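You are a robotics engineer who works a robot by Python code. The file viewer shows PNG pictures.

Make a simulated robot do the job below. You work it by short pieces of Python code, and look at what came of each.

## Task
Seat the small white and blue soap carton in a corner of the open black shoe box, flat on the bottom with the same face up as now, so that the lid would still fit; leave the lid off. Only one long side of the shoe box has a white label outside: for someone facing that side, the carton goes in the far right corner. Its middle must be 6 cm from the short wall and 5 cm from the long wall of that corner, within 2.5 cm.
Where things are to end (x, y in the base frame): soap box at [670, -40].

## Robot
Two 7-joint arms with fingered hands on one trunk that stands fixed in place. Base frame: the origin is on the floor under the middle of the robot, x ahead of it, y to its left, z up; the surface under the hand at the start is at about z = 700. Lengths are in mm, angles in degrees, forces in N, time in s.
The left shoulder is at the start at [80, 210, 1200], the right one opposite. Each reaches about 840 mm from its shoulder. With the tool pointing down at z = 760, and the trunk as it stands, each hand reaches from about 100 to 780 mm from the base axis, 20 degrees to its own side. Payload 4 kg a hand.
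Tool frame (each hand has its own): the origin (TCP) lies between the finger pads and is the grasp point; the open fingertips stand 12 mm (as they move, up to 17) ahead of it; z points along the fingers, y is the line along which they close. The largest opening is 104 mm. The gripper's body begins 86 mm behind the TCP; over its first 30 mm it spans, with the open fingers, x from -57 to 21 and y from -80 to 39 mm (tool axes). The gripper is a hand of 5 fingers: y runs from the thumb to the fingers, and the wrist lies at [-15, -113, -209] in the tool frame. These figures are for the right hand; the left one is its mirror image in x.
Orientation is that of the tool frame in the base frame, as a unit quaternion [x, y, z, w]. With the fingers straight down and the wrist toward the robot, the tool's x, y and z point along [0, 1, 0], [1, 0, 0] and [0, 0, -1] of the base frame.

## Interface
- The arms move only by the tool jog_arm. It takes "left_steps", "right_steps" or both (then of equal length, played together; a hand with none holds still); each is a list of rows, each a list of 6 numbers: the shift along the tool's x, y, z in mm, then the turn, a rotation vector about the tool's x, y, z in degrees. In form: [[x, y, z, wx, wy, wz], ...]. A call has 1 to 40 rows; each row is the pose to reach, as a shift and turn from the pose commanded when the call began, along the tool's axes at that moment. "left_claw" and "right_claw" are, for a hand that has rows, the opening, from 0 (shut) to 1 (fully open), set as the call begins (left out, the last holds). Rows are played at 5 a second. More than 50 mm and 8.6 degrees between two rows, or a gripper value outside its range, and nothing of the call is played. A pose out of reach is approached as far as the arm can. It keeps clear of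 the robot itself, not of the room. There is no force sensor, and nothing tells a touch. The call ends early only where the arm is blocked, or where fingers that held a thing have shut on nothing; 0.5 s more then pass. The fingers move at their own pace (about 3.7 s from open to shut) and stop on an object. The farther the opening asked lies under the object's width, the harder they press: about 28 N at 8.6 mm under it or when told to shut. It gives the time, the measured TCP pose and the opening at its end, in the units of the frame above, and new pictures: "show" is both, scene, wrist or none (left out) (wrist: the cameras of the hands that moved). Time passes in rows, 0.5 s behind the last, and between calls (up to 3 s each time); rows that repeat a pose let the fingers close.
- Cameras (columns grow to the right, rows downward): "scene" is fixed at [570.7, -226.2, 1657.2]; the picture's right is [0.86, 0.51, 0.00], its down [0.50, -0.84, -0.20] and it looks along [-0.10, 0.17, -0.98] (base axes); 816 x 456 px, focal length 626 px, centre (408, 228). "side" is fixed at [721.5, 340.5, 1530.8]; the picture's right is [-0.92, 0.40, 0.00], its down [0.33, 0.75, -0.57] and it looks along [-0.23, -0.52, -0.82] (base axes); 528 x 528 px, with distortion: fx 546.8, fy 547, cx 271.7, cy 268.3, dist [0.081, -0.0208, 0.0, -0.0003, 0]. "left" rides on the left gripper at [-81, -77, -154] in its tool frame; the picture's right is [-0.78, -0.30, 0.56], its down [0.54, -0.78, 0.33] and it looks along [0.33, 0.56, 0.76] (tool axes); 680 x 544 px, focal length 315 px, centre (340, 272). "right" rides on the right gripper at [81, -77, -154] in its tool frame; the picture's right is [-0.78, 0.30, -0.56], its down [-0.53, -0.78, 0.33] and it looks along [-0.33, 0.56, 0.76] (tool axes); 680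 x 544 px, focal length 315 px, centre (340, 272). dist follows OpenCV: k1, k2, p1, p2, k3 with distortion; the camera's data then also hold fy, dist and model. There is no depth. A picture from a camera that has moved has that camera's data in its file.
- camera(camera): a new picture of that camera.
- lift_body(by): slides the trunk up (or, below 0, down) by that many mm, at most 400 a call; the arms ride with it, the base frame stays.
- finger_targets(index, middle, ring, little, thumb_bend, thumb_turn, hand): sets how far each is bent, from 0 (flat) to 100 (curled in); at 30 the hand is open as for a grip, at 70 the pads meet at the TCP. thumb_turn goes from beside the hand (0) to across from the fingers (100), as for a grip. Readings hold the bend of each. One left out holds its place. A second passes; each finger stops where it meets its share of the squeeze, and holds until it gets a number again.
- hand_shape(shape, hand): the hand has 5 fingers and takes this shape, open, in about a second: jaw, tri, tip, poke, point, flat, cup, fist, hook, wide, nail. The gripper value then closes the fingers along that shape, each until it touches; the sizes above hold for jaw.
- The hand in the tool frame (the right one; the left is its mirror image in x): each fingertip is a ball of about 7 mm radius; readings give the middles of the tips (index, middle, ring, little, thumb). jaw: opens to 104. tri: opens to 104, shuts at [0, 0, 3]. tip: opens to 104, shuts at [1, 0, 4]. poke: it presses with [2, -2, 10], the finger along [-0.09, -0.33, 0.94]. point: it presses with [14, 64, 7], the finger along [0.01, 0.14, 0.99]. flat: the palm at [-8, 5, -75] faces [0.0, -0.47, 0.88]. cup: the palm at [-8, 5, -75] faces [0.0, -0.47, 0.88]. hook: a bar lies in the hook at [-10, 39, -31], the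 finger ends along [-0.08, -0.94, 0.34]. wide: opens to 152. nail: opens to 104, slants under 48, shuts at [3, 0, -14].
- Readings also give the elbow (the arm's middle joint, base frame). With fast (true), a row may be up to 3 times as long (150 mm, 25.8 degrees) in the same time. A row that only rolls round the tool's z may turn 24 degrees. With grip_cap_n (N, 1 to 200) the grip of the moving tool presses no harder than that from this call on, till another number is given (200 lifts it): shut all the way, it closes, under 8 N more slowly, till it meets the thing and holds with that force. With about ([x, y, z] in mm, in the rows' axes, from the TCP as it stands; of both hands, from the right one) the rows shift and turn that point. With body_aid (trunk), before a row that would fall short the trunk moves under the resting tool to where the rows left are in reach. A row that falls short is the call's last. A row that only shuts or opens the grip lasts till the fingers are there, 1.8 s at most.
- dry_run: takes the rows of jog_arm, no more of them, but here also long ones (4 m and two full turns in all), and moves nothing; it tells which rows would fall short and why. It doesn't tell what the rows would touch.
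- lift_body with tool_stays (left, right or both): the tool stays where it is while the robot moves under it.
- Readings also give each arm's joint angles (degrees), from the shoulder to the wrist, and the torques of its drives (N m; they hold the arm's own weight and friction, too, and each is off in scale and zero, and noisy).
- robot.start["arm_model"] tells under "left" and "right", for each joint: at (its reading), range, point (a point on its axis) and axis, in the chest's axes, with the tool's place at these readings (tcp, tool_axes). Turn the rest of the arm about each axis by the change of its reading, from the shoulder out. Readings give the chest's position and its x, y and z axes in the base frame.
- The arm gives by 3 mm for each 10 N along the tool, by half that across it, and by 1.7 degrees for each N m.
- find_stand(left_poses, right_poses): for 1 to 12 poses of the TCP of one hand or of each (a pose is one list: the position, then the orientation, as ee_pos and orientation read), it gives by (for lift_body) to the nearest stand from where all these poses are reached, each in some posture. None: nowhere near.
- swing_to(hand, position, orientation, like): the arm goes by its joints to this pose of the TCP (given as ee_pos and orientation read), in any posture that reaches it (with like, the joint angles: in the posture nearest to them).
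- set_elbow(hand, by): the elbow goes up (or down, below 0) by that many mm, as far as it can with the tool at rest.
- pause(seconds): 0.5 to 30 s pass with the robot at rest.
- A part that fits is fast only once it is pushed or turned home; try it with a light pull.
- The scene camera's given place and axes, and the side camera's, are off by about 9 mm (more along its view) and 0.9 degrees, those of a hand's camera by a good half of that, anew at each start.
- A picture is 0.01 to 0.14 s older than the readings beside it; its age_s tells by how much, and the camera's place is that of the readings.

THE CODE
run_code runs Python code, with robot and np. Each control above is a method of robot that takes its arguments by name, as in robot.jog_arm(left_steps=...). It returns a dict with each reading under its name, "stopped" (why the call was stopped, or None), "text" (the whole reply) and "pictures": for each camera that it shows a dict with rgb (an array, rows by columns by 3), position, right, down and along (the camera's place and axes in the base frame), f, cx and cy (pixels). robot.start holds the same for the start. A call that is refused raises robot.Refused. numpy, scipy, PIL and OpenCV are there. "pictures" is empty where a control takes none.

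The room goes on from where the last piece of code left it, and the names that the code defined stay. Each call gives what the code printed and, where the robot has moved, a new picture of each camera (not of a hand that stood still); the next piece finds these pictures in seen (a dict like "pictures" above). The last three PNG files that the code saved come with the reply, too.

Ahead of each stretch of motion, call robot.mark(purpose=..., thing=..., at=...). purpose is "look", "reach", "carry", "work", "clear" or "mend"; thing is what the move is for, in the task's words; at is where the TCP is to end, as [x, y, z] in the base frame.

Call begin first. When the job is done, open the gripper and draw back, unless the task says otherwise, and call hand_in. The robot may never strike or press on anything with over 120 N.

Request:
begin()

```text
The code runs in /workdir/runs/start0.
clock: 0.0
left_ee_pos: [586.3, 116.3, 1078.7]
left_orientation: [0.707, 0.707, 0.0, 0.0]
left_width: 103.5
left_shape: jaw
left_bend: [30.0, 30.0, 30.0, 30.0, 30.0, 97.0]
left_fingertips: [[-6.1, 58.2, 3.3], [11.2, 58.2, 3.6], [27.7, 59.3, -0.3], [42.8, 57.4, -18.3], [-0.1, -58.9, 1.1]]
left_joint angles: [-8.7, 59.2, -3.8, 87.2, -4.0, -109.9, 9.1]
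left_joint torques: [-0.13, 12.88, -0.7, 4.43, 0.02, 0.4, 0.2]
left_elbow: [326.0, 171.6, 1025.0]
right_ee_pos: [511.8, -319.8, 1036.1]
right_orientation: [0.707, 0.707, -0.001, -0.001]
right_width: 103.6
right_shape: jaw
right_bend: [30.0, 30.0, 30.0, 30.0, 30.0, 97.0]
right_fingertips: [[6.8, 57.7, 3.2], [-10.9, 59.3, 4.6], [-28.5, 58.6, -0.1], [-43.4, 57.0, -18.6], [0.7, -58.3, 2.0]]
right_joint angles: [11.2, 47.2, 13.4, 103.0, 4.5, -114.8, -20.2]
right_joint torques: [0.75, 11.69, -0.21, 2.81, 0.32, 0.93, -0.05]
right_elbow: [285.0, -243.9, 982.8]
trunk travel left (down, up): [-575.0, 265.0]
chest position: [3.9, -0.7, 1198.9]
chest axes: [[1.0, -0.0002, -0.003], [0.0002, 1.0, 0.0005], [0.003, -0.0005, 1.0]]
at 0 s; pictures: scene, right, left, side
```

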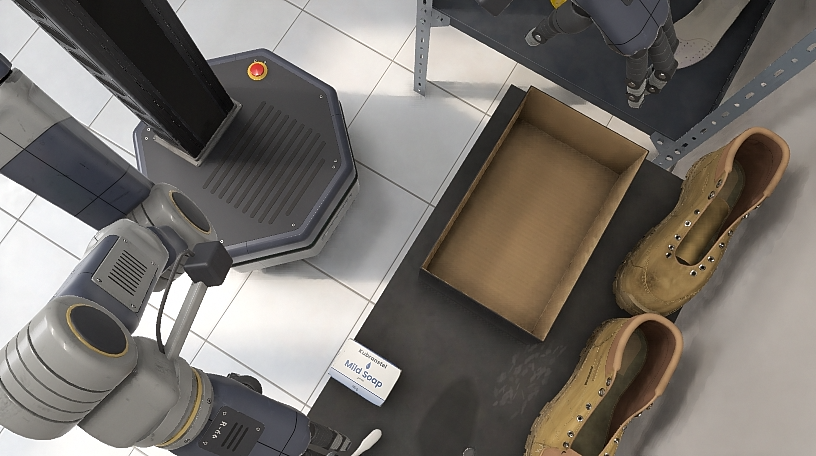

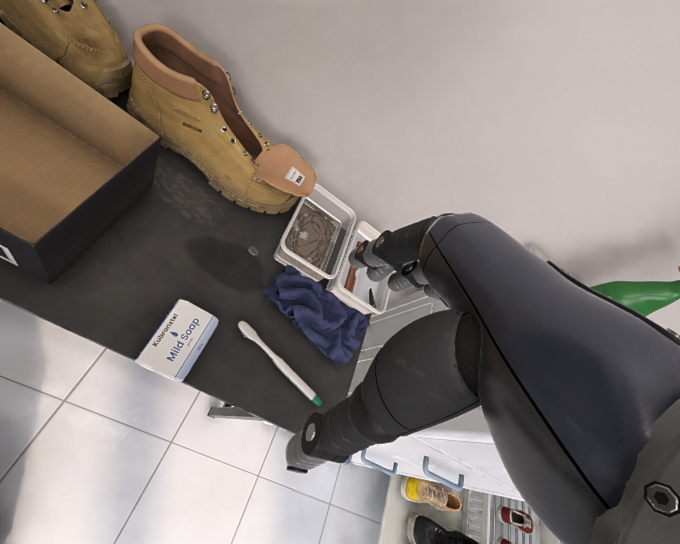

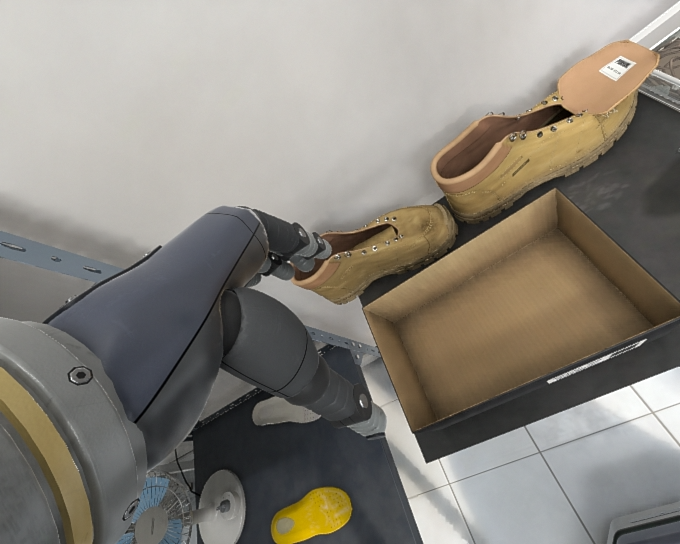

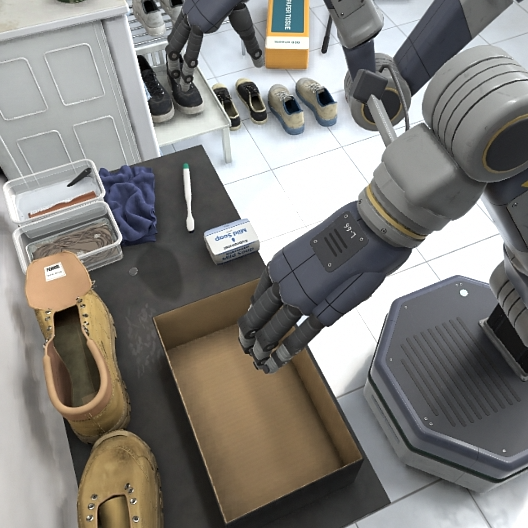

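```python
from PIL import Image
import cv2, json
S=robot.start
print(S.keys())
P=S['pictures']
for k,v in P.items():
    print(k,{a:(b if a!='rgb' else b.shape) for a,b in v.items()})
    Image.fromarray(v['rgb']).save(f'start_{k}.png')
print(S['arm_model'])
def crop(pic,box,sc,name):
    im=Image.fromarray(pic['rgb']).crop(box)
    im=im.resize((im.width*sc,im.height*sc),Image.BICUBIC); im.save(name)
crop(P['scene'],(310,320,420,420),8,'a.png')
crop(P['right'],(120,285,230,395),8,'b.png')
crop(P['side'],(190,205,275,280),10,'c.png')
```

```text
dict_keys(['stopped', 'text', 'clock', 'left_ee_pos', 'left_orientation', 'left_width', 'left_shape', 'left_bend', 'left_fingertips', 'left_joint angles', 'left_joint torques', 'left_elbow', 'right_ee_pos', 'right_orientation', 'right_width', 'right_shape', 'right_bend', 'right_fingertips', 'right_joint angles', 'right_joint torques', 'right_elbow', 'trunk travel left (down, up)', 'chest position', 'chest axes', 'pictures', 'arm_model'])
scene {'position': array([ 570.7, -226.2, 1657.2]), 'right': array([0.862, 0.507, 0.   ]), 'down': array([ 0.4967, -0.8446, -0.1999]), 'along': array([-0.1013,  0.1723, -0.9798]), 'f': 626.4, 'cx': 408.0, 'cy': 228.0, 'age_s': 0.038, 'rgb': (456, 816, 3)}
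right {'position': array([ 434.7, -240.4, 1190.5]), 'right': array([ 0.2953, -0.7763,  0.557 ]), 'down': array([-0.7776, -0.534 , -0.3321]), 'along': array([ 0.5552, -0.335 , -0.7612]), 'f': 315.2, 'cx': 340.0, 'cy': 272.0, 'age_s': 0.035, 'rgb': (544, 680, 3)}
left {'position': array([ 508.1,   35.6, 1233.2]), 'right': array([-0.2974, -0.7757, -0.5565]), 'down': array([-0.7767,  0.5356, -0.3316]), 'along': array([ 0.5552,  0.3337, -0.7618]), 'f': 315.2, 'cx': 340.0, 'cy': 272.0, 'age_s': 0.037, 'rgb': (544, 680, 3)}
side {'position': array([ 721.5,  340.5, 1530.8]), 'right': array([-0.915 ,  0.4035,  0.    ]), 'down': array([ 0.3323,  0.7537, -0.567 ]), 'along': array([-0.2288, -0.5188, -0.8237]), 'f': 546.8, 'cx': 271.7, 'cy': 268.3, 'fy': 547.0, 'dist': array([ 0.081 , -0.0208,  0.    , -0.0003,  0.    ]), 'model': 'radial', 'age_s': 0.043, 'rgb': (528, 528, 3)}
{'left': {'at': [-8.67, 59.25, -3.81, 87.22, -3.98, -109.91, 9.1], 'range': [[-107.0, 107.0], [-66.0, 124.0], [-147.0, 147.0], [2.0, 147.0], [-164.0, 164.0], [-115.0, 115.0], [-172.0, 172.0]], 'point': [[76.1, 210.7, 70.2], [76.3, 210.6, 0.2], [152.9, 199.0, -45.6], [321.8, 174.5, -169.6], [356.4, 162.8, -78.6], [465.0, 132.5, 91.5], [507.4, 132.5, 35.8]], 'axis': [[-0.003, 0.0005, 1.0], [-0.1507, -0.9886, 0.0001], [-0.8511, 0.1298, 0.5087], [-0.1838, -0.9813, -0.0572], [-0.5324, 0.1483, -0.8334], [-0.126, -0.9874, -0.0952], [-0.6057, 0.0005, 0.7957]], 'slides': [False, False, False, False, False, False, False], 'tcp': [579.5, 117.4, -117.2], 'tool_axes': [[0.0002, 1.0, -0.0005], [1.0, -0.0002, 0.0049], [0.0049, -0.0005, -1.0]]}, 'right': {'at': [11.16, 47.24, 13.37, 102.99, 4.48, -114.82, -20.21], 'range': [[-107.0, 107.0], [-66.0, 124.0], [-147.0, 147.0], [2.0, 147.0], [-164.0, 164.0], [-115.0, 115.0], [-172.0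, 172.0]], 'point': [[76.1, -209.3, 70.4], [76.3, -209.4, 0.4], [141.4, -222.2, -60.5], [281.0, -245.0, -216.9], [304.9, -270.7, -125.3], [391.2, -334.7, 48.1], [433.6, -334.7, -7.6]], 'axis': [[0.003, -0.0005, -1.0], [-0.1936, -0.9811, -0.0001], [0.7223, -0.1425, -0.6767], [-0.3419, -0.9242, -0.1704], [0.4233, -0.3133, 0.8501], [-0.2753, -0.9384, -0.2088], [0.6058, -0.0007, -0.7956]], 'slides': [False, False, False, False, False, False, False], 'tcp': [505.8, -319.8, -160.6], 'tool_axes': [[0.0006, 1.0, -0.0005], [1.0, -0.0006, 0.005], [0.005, -0.0005, -1.0]]}}
at 0 s; pictures: a.png, b.png, c.png
```

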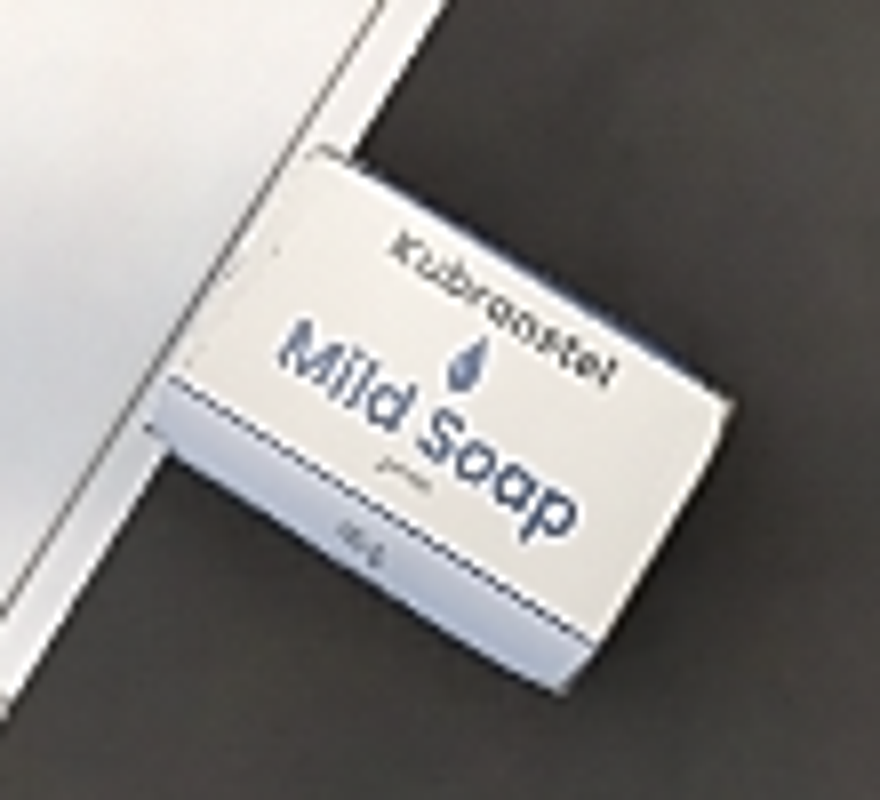

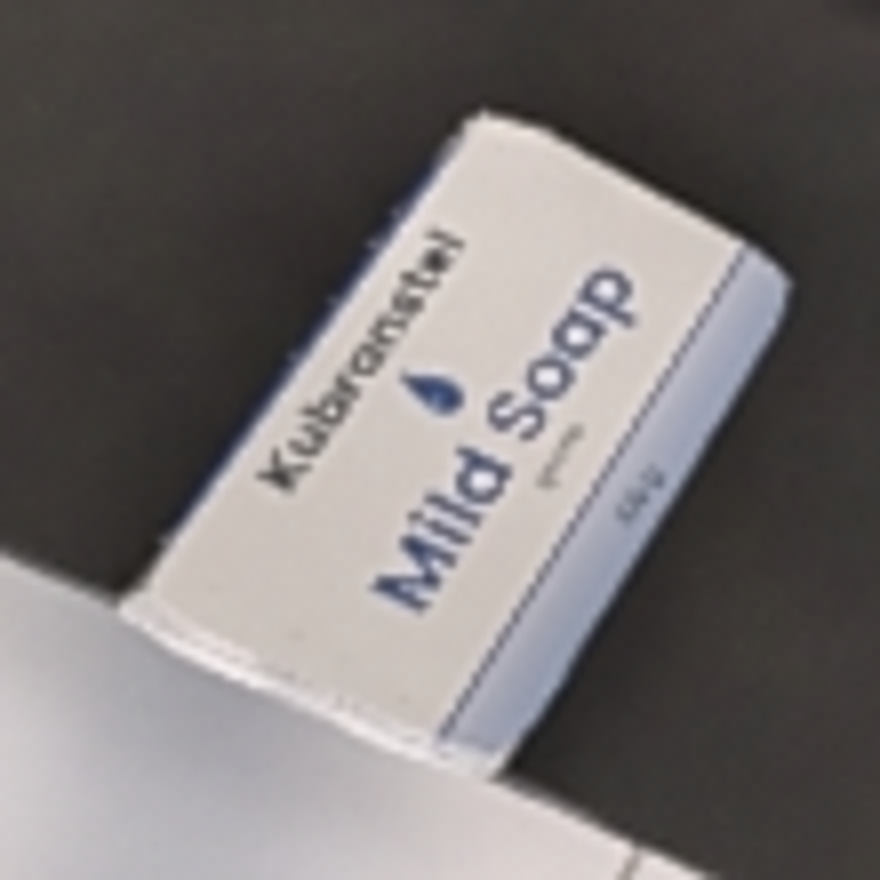

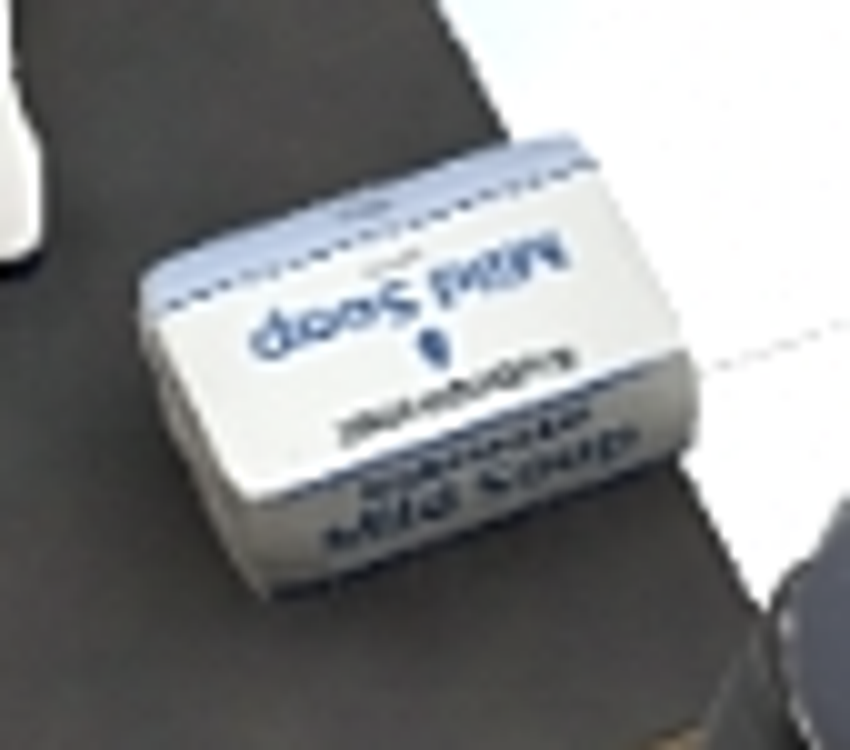

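```python
crop(P['scene'],(400,70,680,360),4,'a.png')
crop(P['left'],(340,170,680,480),4,'b.png')
crop(P['side'],(135,260,405,528),4,'c.png')
```

```text
at 0 s; pictures: a.png, b.png, c.png
```

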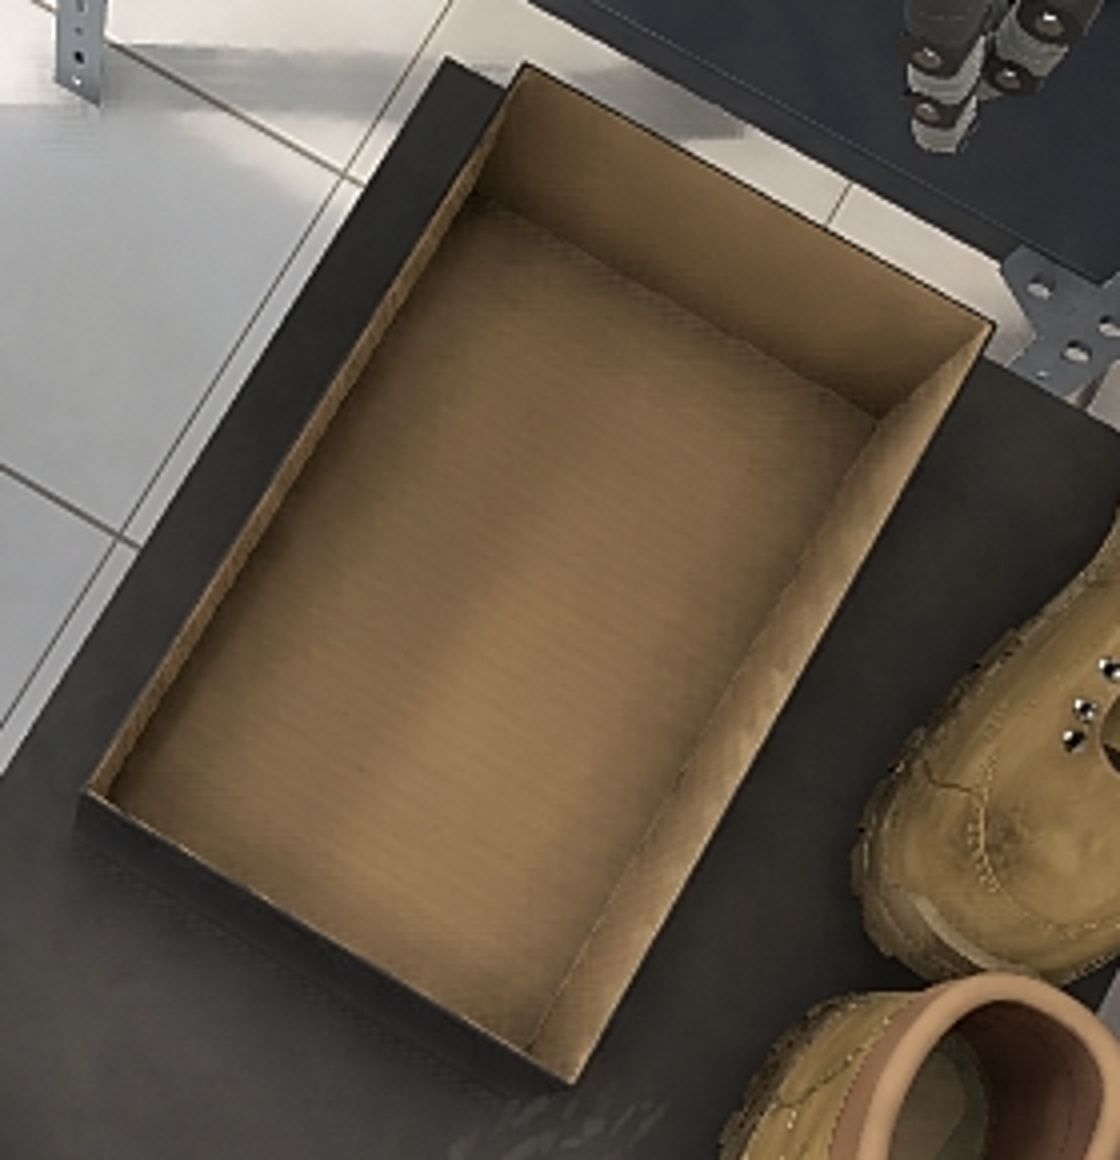

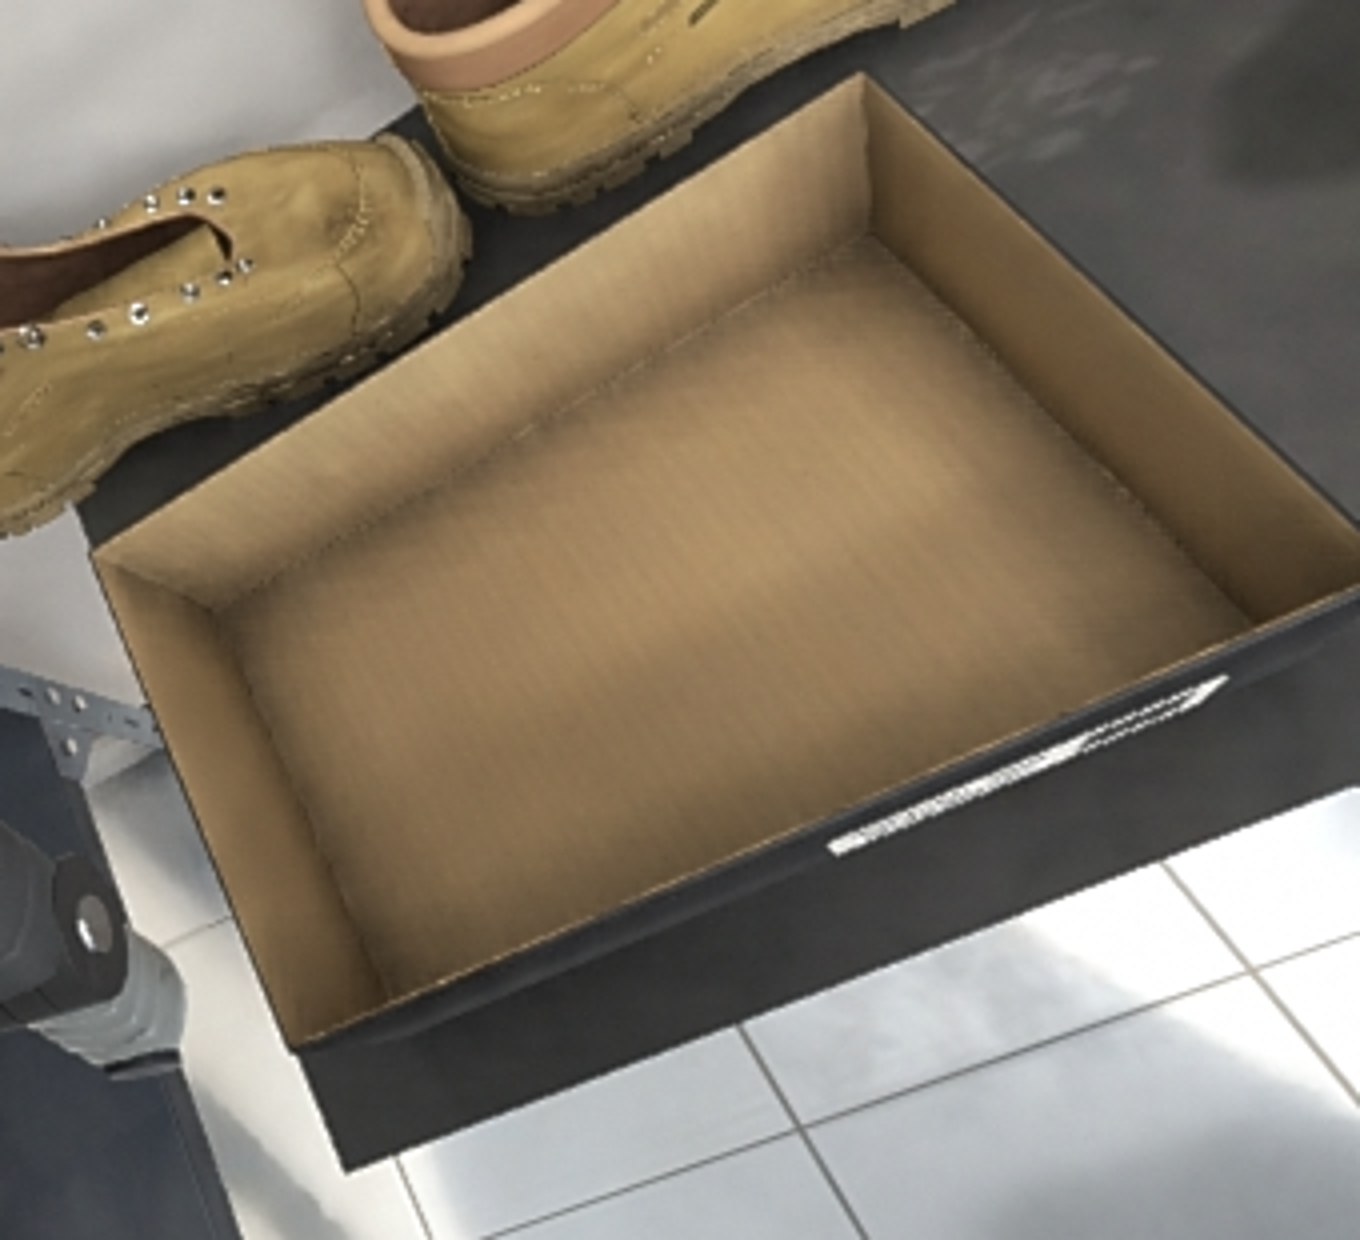

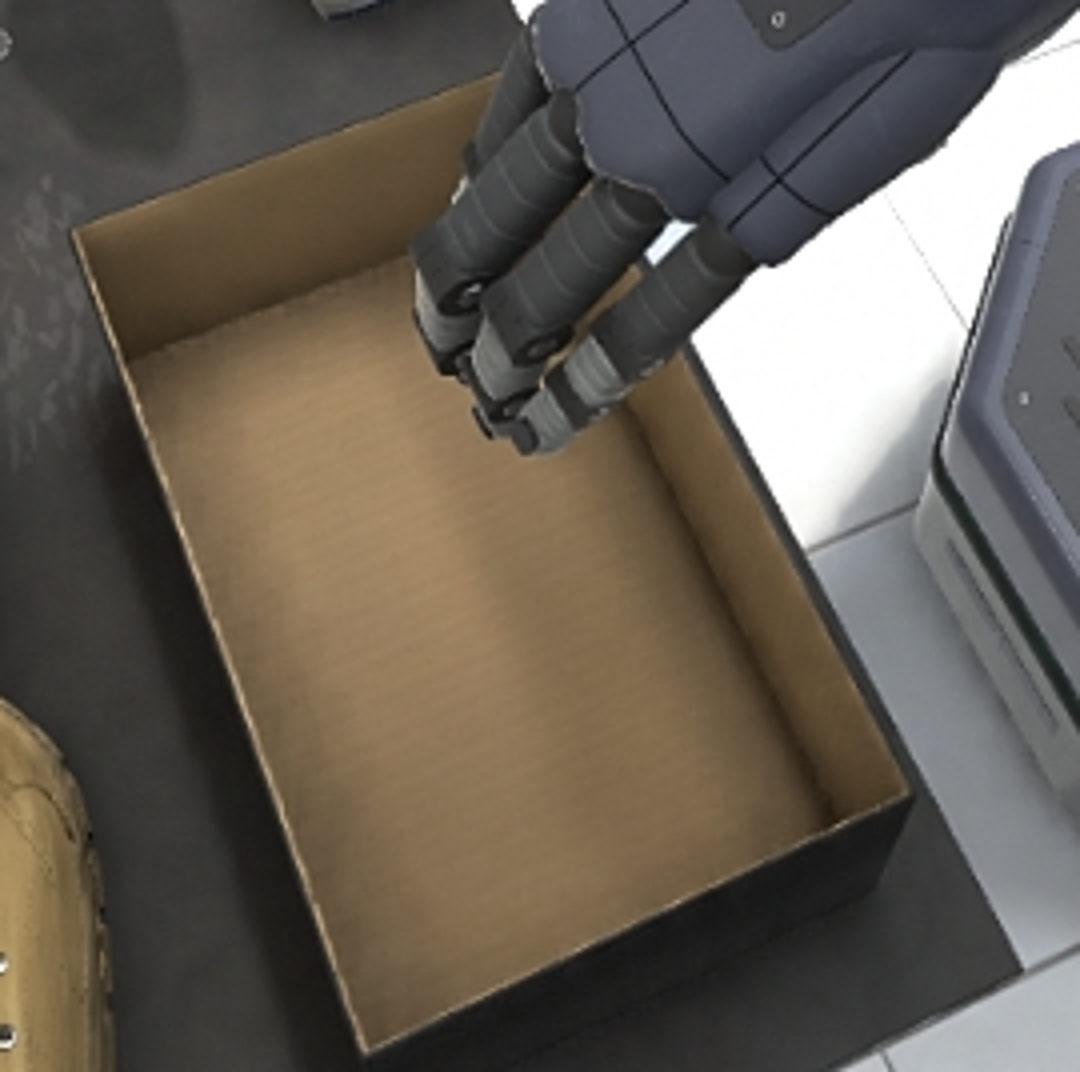

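```python
crop(P['right'],(0,0,280,310),4,'a.png')
crop(P['right'],(180,220,380,440),5,'b.png')
crop(P['side'],(90,130,290,330),5,'c.png')
```

```text
at 0 s; pictures: a.png, b.png, c.png
```

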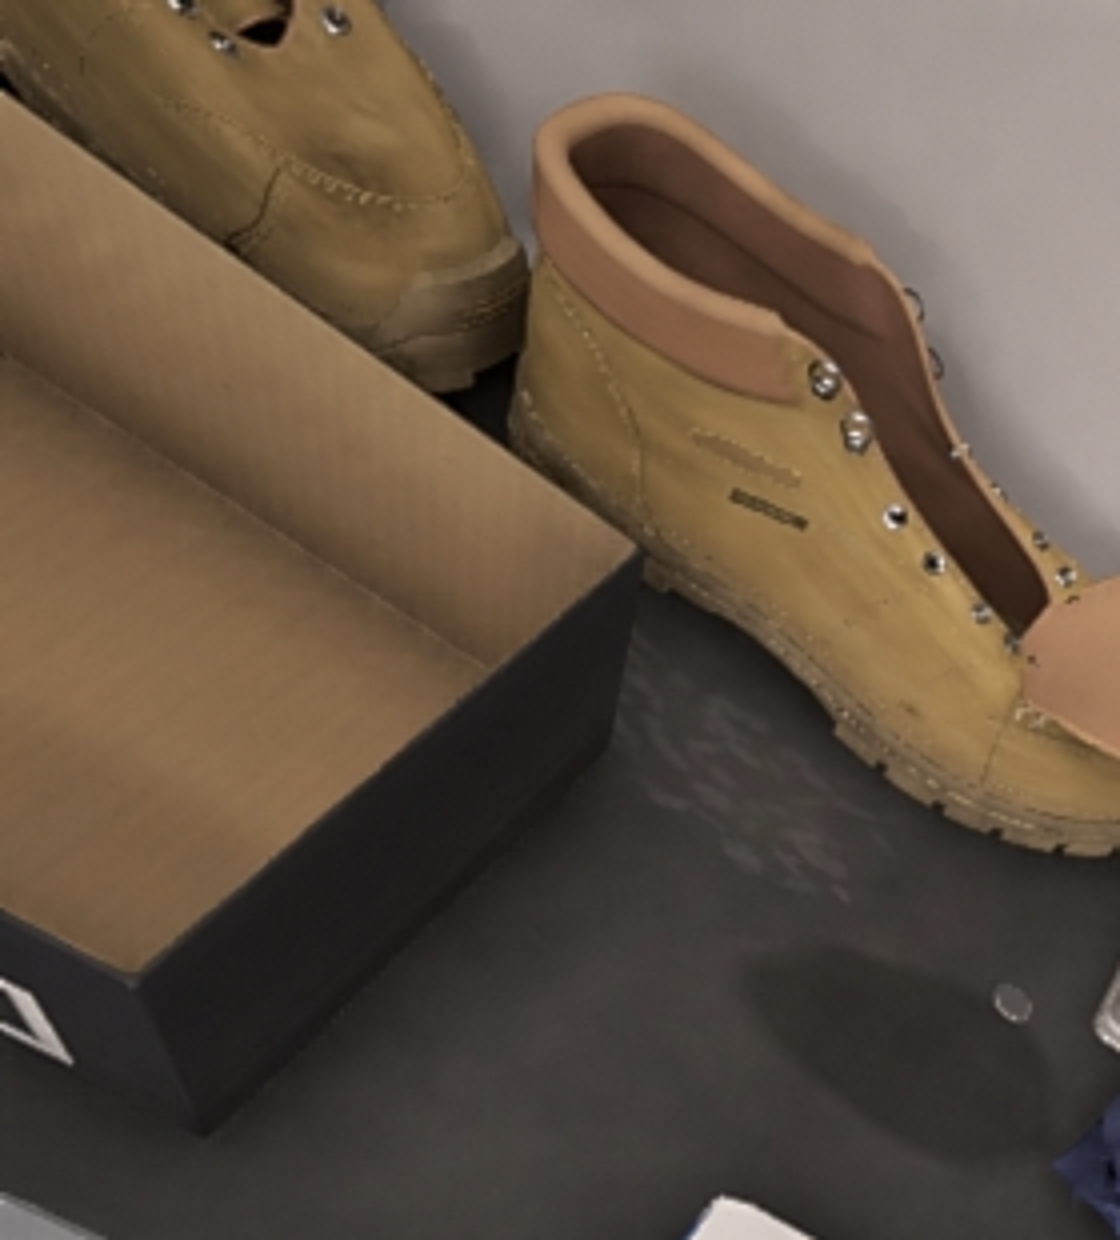

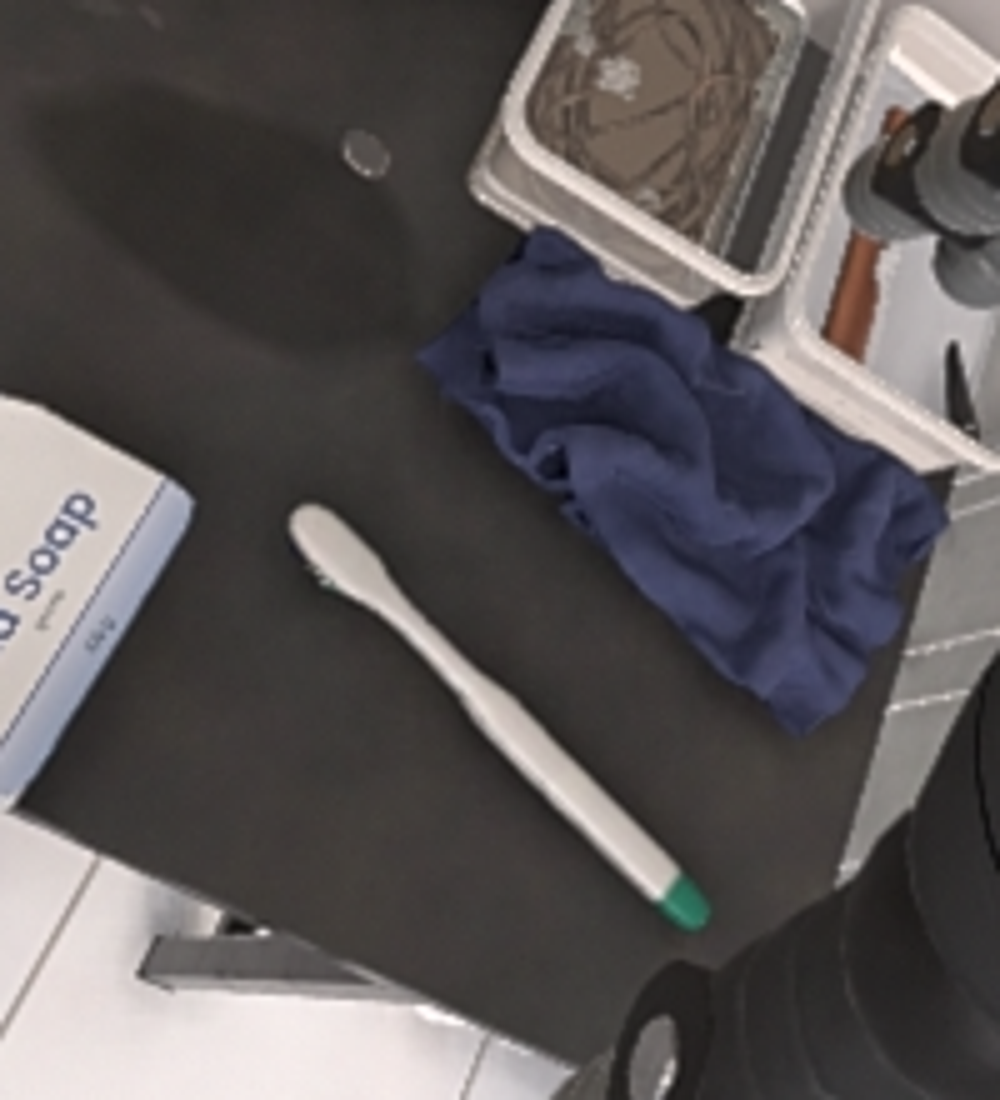

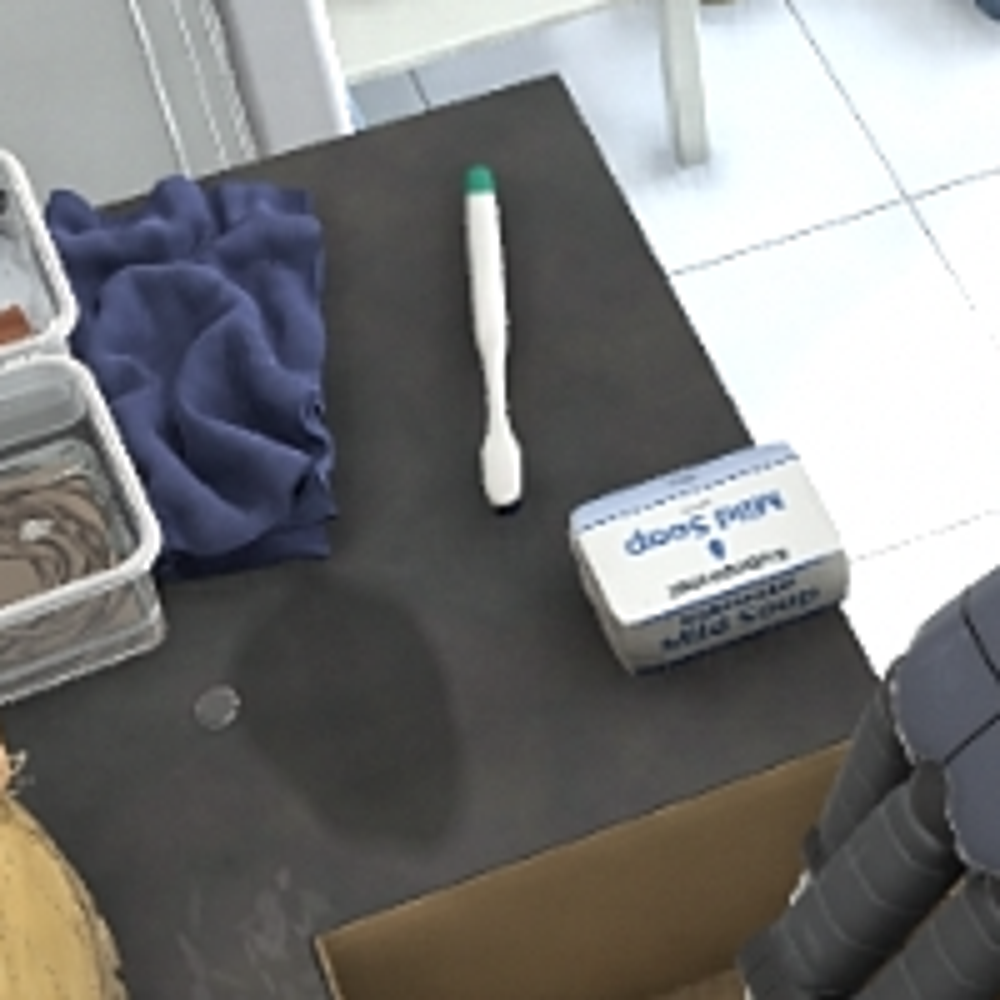

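```python
from scipy.spatial.transform import Rotation as Rot
from scipy.optimize import least_squares
def camR(p): 
    M=np.array([p['right'],p['down'],p['along']]); u,s,vt=np.linalg.svd(M); return u@vt
def proj(p,X,d=None):
    R=camR(p); c=np.array(p['position'],float)
    if d is not None:
        R=Rot.from_rotvec(np.radians(d[3:])).as_matrix()@R; c=c+camR(p).T@d[:3]
    q=(np.atleast_2d(X)-c)@R.T
    x=q[:,0]/q[:,2]; y=q[:,1]/q[:,2]
    if 'dist' in p:
        k1,k2,p1,p2,k3=p['dist']; r2=x*x+y*y; f=1+k1*r2+k2*r2*r2+k3*r2**3
        x,y=x*f+2*p1*x*y+p2*(r2+2*x*x), y*f+p1*(r2+2*y*y)+2*p2*x*y
    return np.stack([p['cx']+p['f']*x,p['cy']+p.get('fy',p['f'])*y],1)
obs={
'A':{'scene':(422,268),'right':(34,245)},
'B':{'scene':(543.5,340.75),'right':(160,136.75),'left':(555.5,187.75),'side':(153.25,318)},
'C':{'scene':(648.75,151),'left':(363,308.75),'side':(226.5,523.5)},
'D':{'scene':(531.5,85.75),'left':(413.25,432.5),'side':(362.75,458.75)},
'T':{'scene':(512,84.25),'left':(426.5,463.25),'side':(391,502.5)},
'Cb':{'scene':(620,175),'left':(393.75,323)},
'coin':{'right':(253.2,250.8),'side':(133.4,271.4),'scene':(468,453)},
'drop':{'scene':(310+465/8,320+372/8),'right':(120+437/8,285+395/8),'side':(233.4,239.8)},
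'dashF':{'scene':(310+594/8,320+645/8),'right':(120+748/8,285+247/8),'side':(205.8,236)},
'dashN':{'scene':(310+168/8,320+378/8),'right':(120+438/8,285+738/8),'side':(249.6,221.2)},
'sFH':{'scene':(310+735/8,320+402/8),'right':(120+478/8,285+110/8),'side':(215,255)},
'sFL':{'scene':(310+562/8,320+695/8),'right':(120+795/8,285+288/8),'side':(204,232.5)},
'sNH':{'scene':(310+322/8,320+147/8),'right':(120+140/8,285+592/8),'side':(258.8,240)},
'sNL':{'scene':(310+143/8,320+428/8),'right':(120+500/8,285+757/8),'side':(247.2,218.2)},
'green':{'right':(317,400.6),'side':(186.2,166)},
}
def bundle(obs,pics,camkey):
    names=list(obs); cams=sorted(set(camkey.values()))
    def res(v):
        D={c:v[6*i:6*i+6] for i,c in enumerate(cams)}
        X=v[6*len(cams):].reshape(-1,3); r=[]
        for n,x in zip(names,X):
            for c,uv in obs[n].items(): r+=list((proj(pics[c],x,D[camkey[c]])[0]-uv)/0.6)
        for c in cams:
            s=1 if c in('scene','side') else .55
            r+=list(D[c][:3]/(np.array([4.5,4.5,8])*s))+list(D[c][3:]/(.52*s))
        return np.array(r)
    v0=np.r_[np.zeros(6*len(cams)),np.tile([600,-100,750.],len(names))]
    o=least_squares(res,v0)
    D={c:o.x[6*i:6*i+6] for i,c in enumerate(cams)}
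    X=dict(zip(names,o.x[6*len(cams):].reshape(-1,3)))
    cov=np.linalg.inv(o.jac.T@o.jac); sd=np.sqrt(np.diag(cov))[6*len(cams):].reshape(-1,3)
    print('cost',o.cost)
    for c in cams: print(c,D[c].round(2))
    for n,s in zip(names,sd): print(n,X[n].round(1),s.round(1))
    return D,X
D,X=bundle(obs,P,{k:k for k in P})
def back(p,uv,z,d=None):
    o=least_squares(lambda v:proj(p,np.r_[v,z],d)[0]-uv,[600,-100]); return np.r_[o.x,z]
print('soap bottom corner',[back(P['side'],(217,265),z,D['side']).round(1) for z in (695,700,705)])
print('Bb',[back(P['left'],(340+871/4,170+233/4),z,D['left']).round(1) for z in (695,700,705)])
print('Ab',[back(P['right'],(203/4,1137/4),z,D['right']).round(1) for z in (695,700,705)])
print('brush head',back(P['right'],(180+305/5,220+505/5),712,D['right']))
```

```text
cost 12.67675625450325
left [ 1.19  1.17 -7.79 -0.04 -0.26 -0.39]
right [-0.08 -0.44  5.12 -0.18  0.    0.26]
scene [ 4.85 -1.49  4.94 -0.18 -0.54  0.47]
side [-1.07 -0.42 -7.69 -0.04  0.11 -0.64]
A [ 536.7 -104.6  809.9] [2.6 2.5 5.8]
B [ 724.7 -105.9  812.6] [3.5 2.3 5.2]
C [726.7 203.1 811.4] [3.6 3.5 5.5]
D [538.4 204.9 809.7] [2.7 3.5 5.7]
T [503.  250.9 692. ] [2.9 4.1 7.4]
Cb [726.9 202.4 695.1] [4.2 4.4 8.8]
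coin [ 727.4 -287.9  696.5] [4.  3.2 7. ]
drop [ 539.2 -256.   728.4] [2.8 2.9 6.9]
dashF [ 583.7 -284.9  730.1] [3.  3.1 6.8]
dashN [ 494.  -284.3  728.4] [2.7 3.1 7.2]
sFH [ 583.2 -235.9  729.8] [3.  2.8 6.7]
sFL [ 583.  -295.8  726.9] [3.  3.1 6.9]
sNH [ 495.8 -235.9  727.5] [2.7 2.8 7. ]
sNL [ 495.  -294.1  727.5] [2.7 3.1 7.3]
green [ 550.9 -497.2  704.9] [3.3 6.  9. ]
soap bottom corner [array([ 581.9, -238.1,  695. ]), array([ 582.8, -234.6,  700. ]), array([ 583.6, -231.2,  705. ])]
Bb [array([ 724.7, -105.1,  695. ]), array([ 722.7, -103.9,  700. ]), array([ 720.6, -102.6,  705. ])]
Ab [array([ 534.8, -105.7,  695. ]), array([ 533.8, -107.1,  700. ]), array([ 532.8, -108.5,  705. ])]
brush head [ 602.99278409 -325.48157524  712.        ]
at 0 s; pictures: none, as the robot has not moved
```

```python
crop(P['side'],(220,150,450,390),5,'a.png')
crop(P['side'],(150,0,280,110),8,'b.png')
crop(P['scene'],(510,0,700,120),6,'c.png')
```

```text
at 0 s; pictures: a.png, b.png, c.png
```

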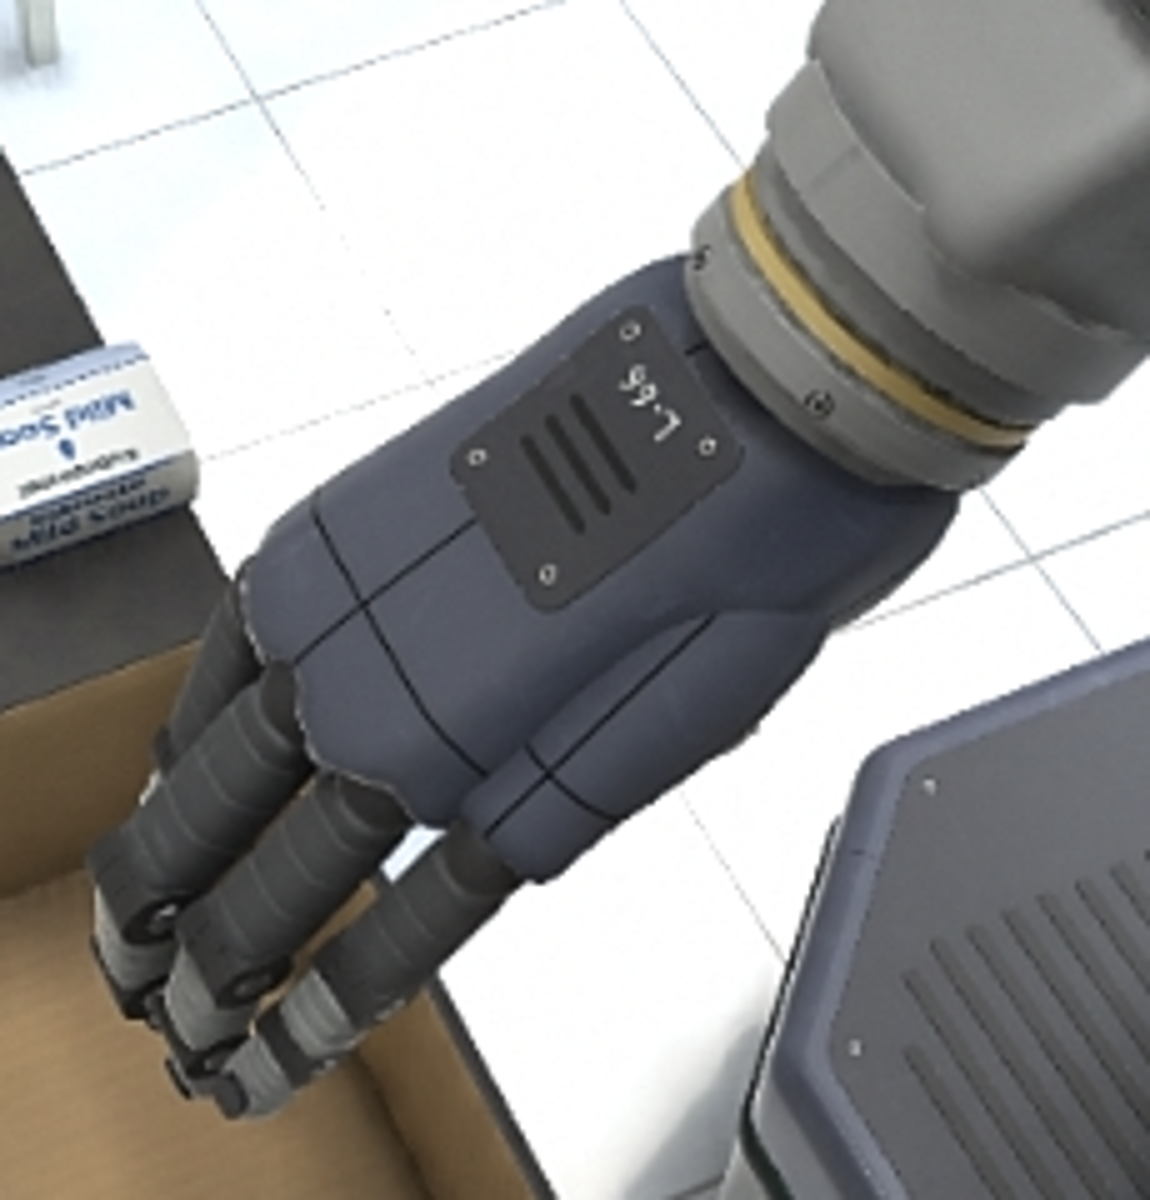

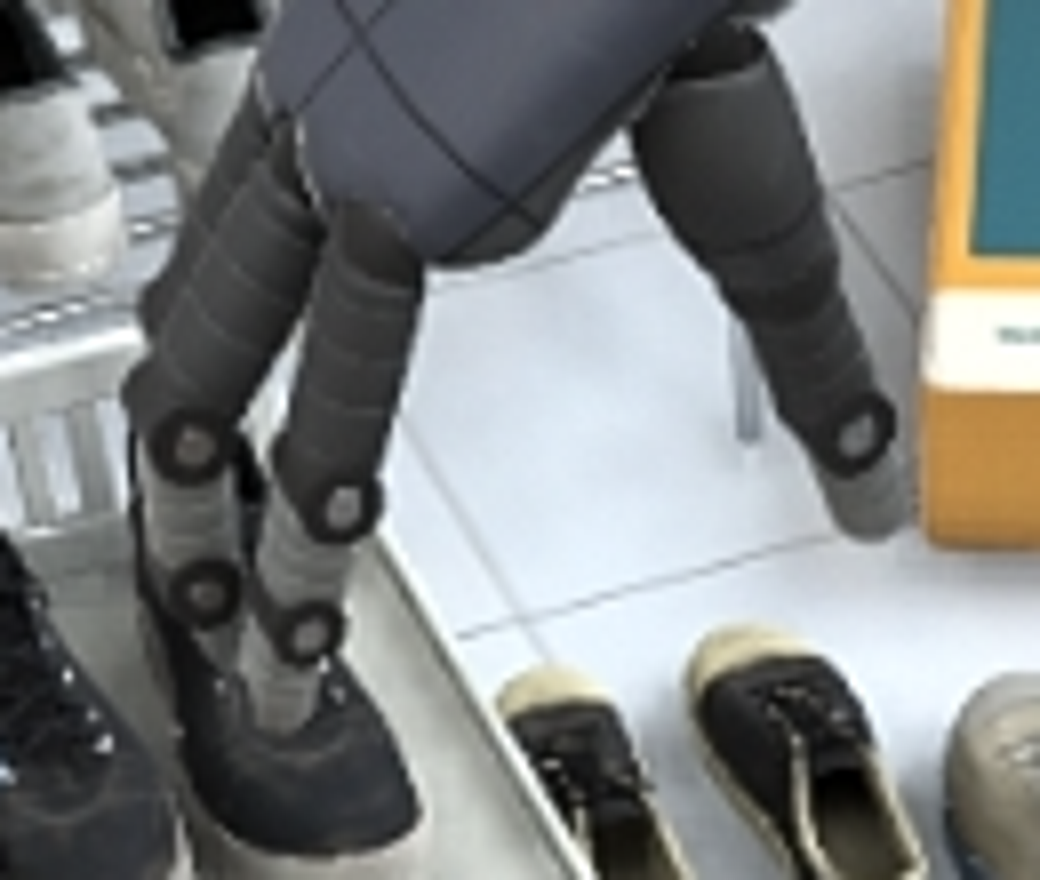

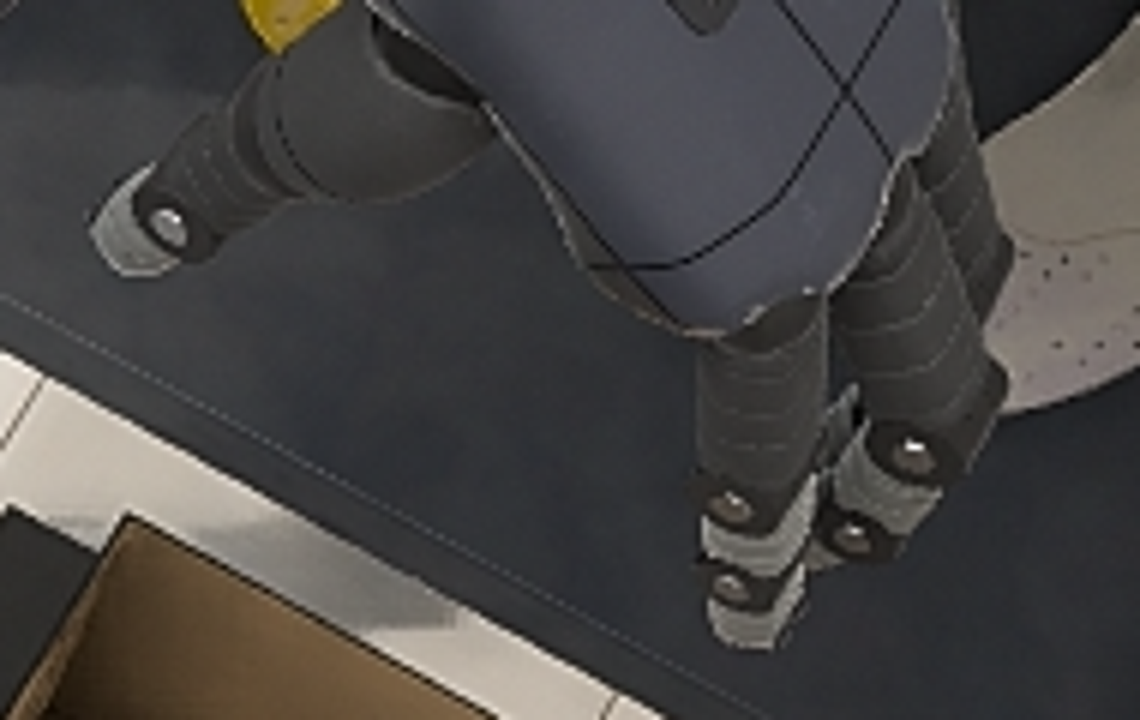

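```python
RR=Rot.from_quat(S['right_orientation']); pr=np.array(S['right_ee_pos'])
RL=Rot.from_quat(S['left_orientation']); pl=np.array(S['left_ee_pos'])
J={'iPIP':((343,507),(730,505)),'iDIP':((312,636),(729,586)),'mPIP':((193,447),(912,455)),'mDIP':((207,595),(850,537)),'tIP':((858,434),(168,227))}
for n,(a,b) in J.items():
    a=np.array([150+a[0]/8,a[1]/8]); b=np.array([510+b[0]/6,b[1]/6])
    f=lambda t:np.r_[proj(P['side'],pr+RR.apply(t),D['side'])[0]-a,proj(P['scene'],pl+RL.apply(t*[-1,1,1]),D['scene'])[0]-b]
    o=least_squares(f,np.zeros(3)); print(n,o.x.round(1),o.fun.round(1))
print((proj(P['side'],pr+RR.apply(S['right_fingertips']),D['side'])-[150,0])*8)
print((proj(P['scene'],pl+RL.apply(S['left_fingertips']),D['scene'])-[510,0])*6)
print(proj(P['right'],pr+RR.apply(S['right_fingertips']),D['right']))
print(proj(P['left'],pl+RL.apply(S['left_fingertips']),D['left']))
R0=Rot.from_matrix(np.array([[0,1,0],[1,0,0],[0,0,-1.]]).T)
def ori(yaw,tilt=0): return Rot.from_euler('z',yaw,degrees=True)*R0*Rot.from_euler('x',-tilt,degrees=True)
print(ori(0,10).as_matrix().round(2))
def rows_to(p0,r0,poses):
    return [list(np.r_[r0.inv().apply(np.array(p)-p0),(r0.inv()*r).as_rotvec(degrees=True)]) for p,r in poses]
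for t in (0,8,12):
    poses=[([531,-265,800],ori(90,t)),([531,-265,716],ori(90,t)),([531,-265,870],ori(90,t)),([665,-33,870],ori(0,t)),([665,-33,718],ori(0,t))]
    print(t,robot.dry_run(right_steps=rows_to(pr,RR,poses))['text'])
```

```text
iPIP [ 18.2  42.8 -39.6] [ 0.2  0.1  0.1 -0. ]
iDIP [ 16.3  51.4 -15.6] [ 0.1  0.   0.1 -0. ]
mPIP [ -0.3  62.4 -44.9] [ 0.2  0.1  0.1 -0. ]
mDIP [ -1.   64.3 -16.1] [ 0.4  0.1  0.3 -0. ]
tIP [ 11.3 -54.6 -21.5] [-0.1 -0.  -0.1  0. ]
[[276.67378417 705.13475129]
 [236.77367975 656.34017006]
 [204.51105564 576.56831664]
 [169.26694233 436.60763908]
 [856.72229616 510.9197851 ]]
[[752.89924194 602.85598058]
 [798.97598236 519.55939803]
 [858.30235059 432.88995091]
 [933.1132555  302.8915556 ]
 [147.94759892 229.55391991]]
[[352.39992747 253.62113672]
 [370.96824463 266.71151563]
 [393.28037014 278.65003067]
 [427.28655128 283.49844835]
 [296.69218384 439.94767215]]
[[322.1378149  251.84479588]
 [304.82533998 265.06762166]
 [285.02676762 274.17259544]
 [253.45785447 279.43221376]
 [372.52869961 423.0554493 ]]
[[ 0.    0.98  0.17]
 [ 1.    0.    0.  ]
 [ 0.    0.17 -0.98]]
0 every row is in reach
right fingertips at the last pose, as now bent (base frame): [[723.0, -28.0, 716.0], [724.0, -45.0, 715.0], [724.0, -62.0, 719.0], [722.0, -77.0, 738.0], [606.0, -34.0, 717.0]]
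8 every row is in reach
right fingertips at the last pose, as now bent (base frame): [[723.0, -28.0, 724.0], [724.0, -45.0, 723.0], [724.0, -62.0, 727.0], [719.0, -77.0, 746.0], [607.0, -34.0, 709.0]]
12 every row is in reach
right fingertips at the last pose, as now bent (base frame): [[722.0, -28.0, 728.0], [724.0, -45.0, 727.0], [723.0, -62.0, 731.0], [717.0, -77.0, 749.0], [608.0, -34.0, 705.0]]
at 0 s; pictures: scene, side
```

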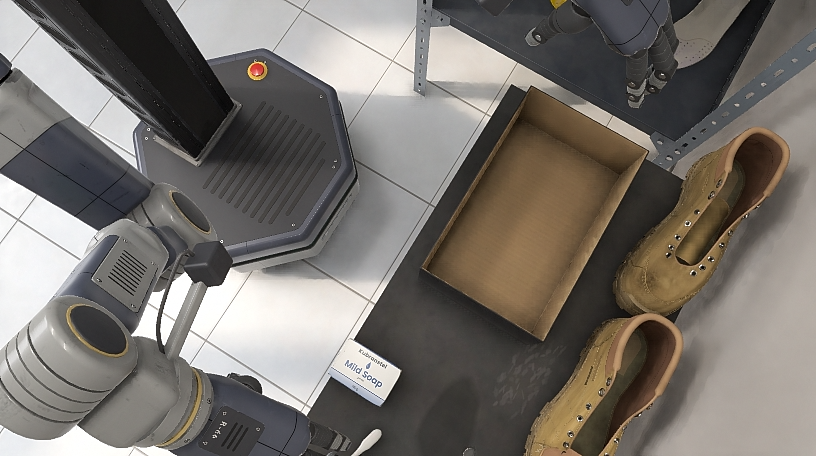

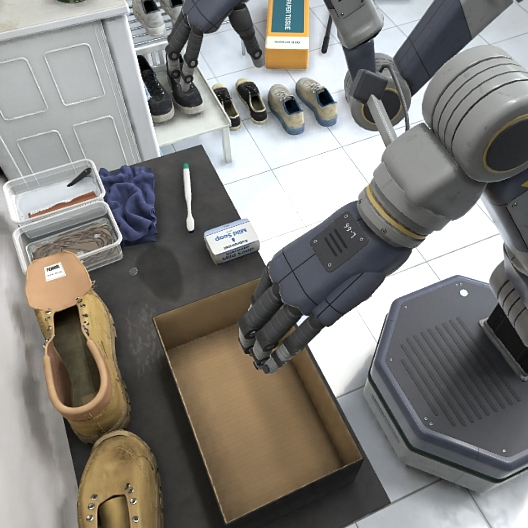

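```python
from scipy.spatial.transform import Slerp
cmd={'p':pr.copy(),'r':RR}
def ease(n,a=0.3):
    t=(np.arange(n)+.5)/n; v=np.minimum(1,np.minimum(t,1-t)/a); v=np.sin(v*np.pi/2); s=np.cumsum(v); return s/s[-1]
def line(p1,r1,n):
    sl=Slerp([0,1],Rot.concatenate([cmd['r'],r1]))
    return [(cmd['p']+(np.array(p1,float)-cmd['p'])*s,sl(min(s,1))) for s in ease(n)]
def play(poses,**k):
    rows=rows_to(cmd['p'],cmd['r'],poses)
    r=robot.jog_arm(right_steps=rows,**k)
    cmd['p'],cmd['r']=np.array(poses[-1][0],float),poses[-1][1]
    print('stopped',r['stopped'])
    for key in r:
        if key.startswith('right_') or key in('clock','chest position'): print(key,r[key])
    return r
poses=line([531,-267,785],ori(90,10),16)
dr=robot.dry_run(right_steps=rows_to(cmd['p'],cmd['r'],poses)); print(dr['text'])
if 'every row is in reach' in dr['text']:
    robot.mark(purpose='reach',thing='soap carton',at=[531,-267,720])
    r1=play(poses,right_claw=0.84,show='both')
```

```text
every row is in reach
right fingertips at the last pose, as now bent (base frame): [[525.0, -210.0, 793.0], [542.0, -209.0, 792.0], [559.0, -209.0, 796.0], [574.0, -215.0, 814.0], [531.0, -325.0, 773.0]]
stopped None
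clock 3.7
right_ee_pos [534.2, -268.2, 784.9]
right_orientation [-0.001, 0.996, 0.088, 0.001]
right_width 89.0
right_shape jaw
right_bend [37.0, 37.0, 36.0, 37.0, 35.0, 98.0]
right_fingertips [[6.6, 50.3, 4.2], [-10.9, 50.5, 4.1], [-27.8, 51.2, 0.2], [-42.9, 51.3, -15.6], [0.3, -51.2, 2.8]]
right_joint angles [21.7, 47.8, 6.3, 36.4, 38.3, -104.0, -112.5]
right_joint torques [0.85, 13.17, 0.99, 4.75, 0.99, -0.41, 0.01]
right_elbow [274.7, -285.5, 985.2]
chest position [4.0, -0.9, 1198.9]
at 4 s; pictures: scene, right, side
```

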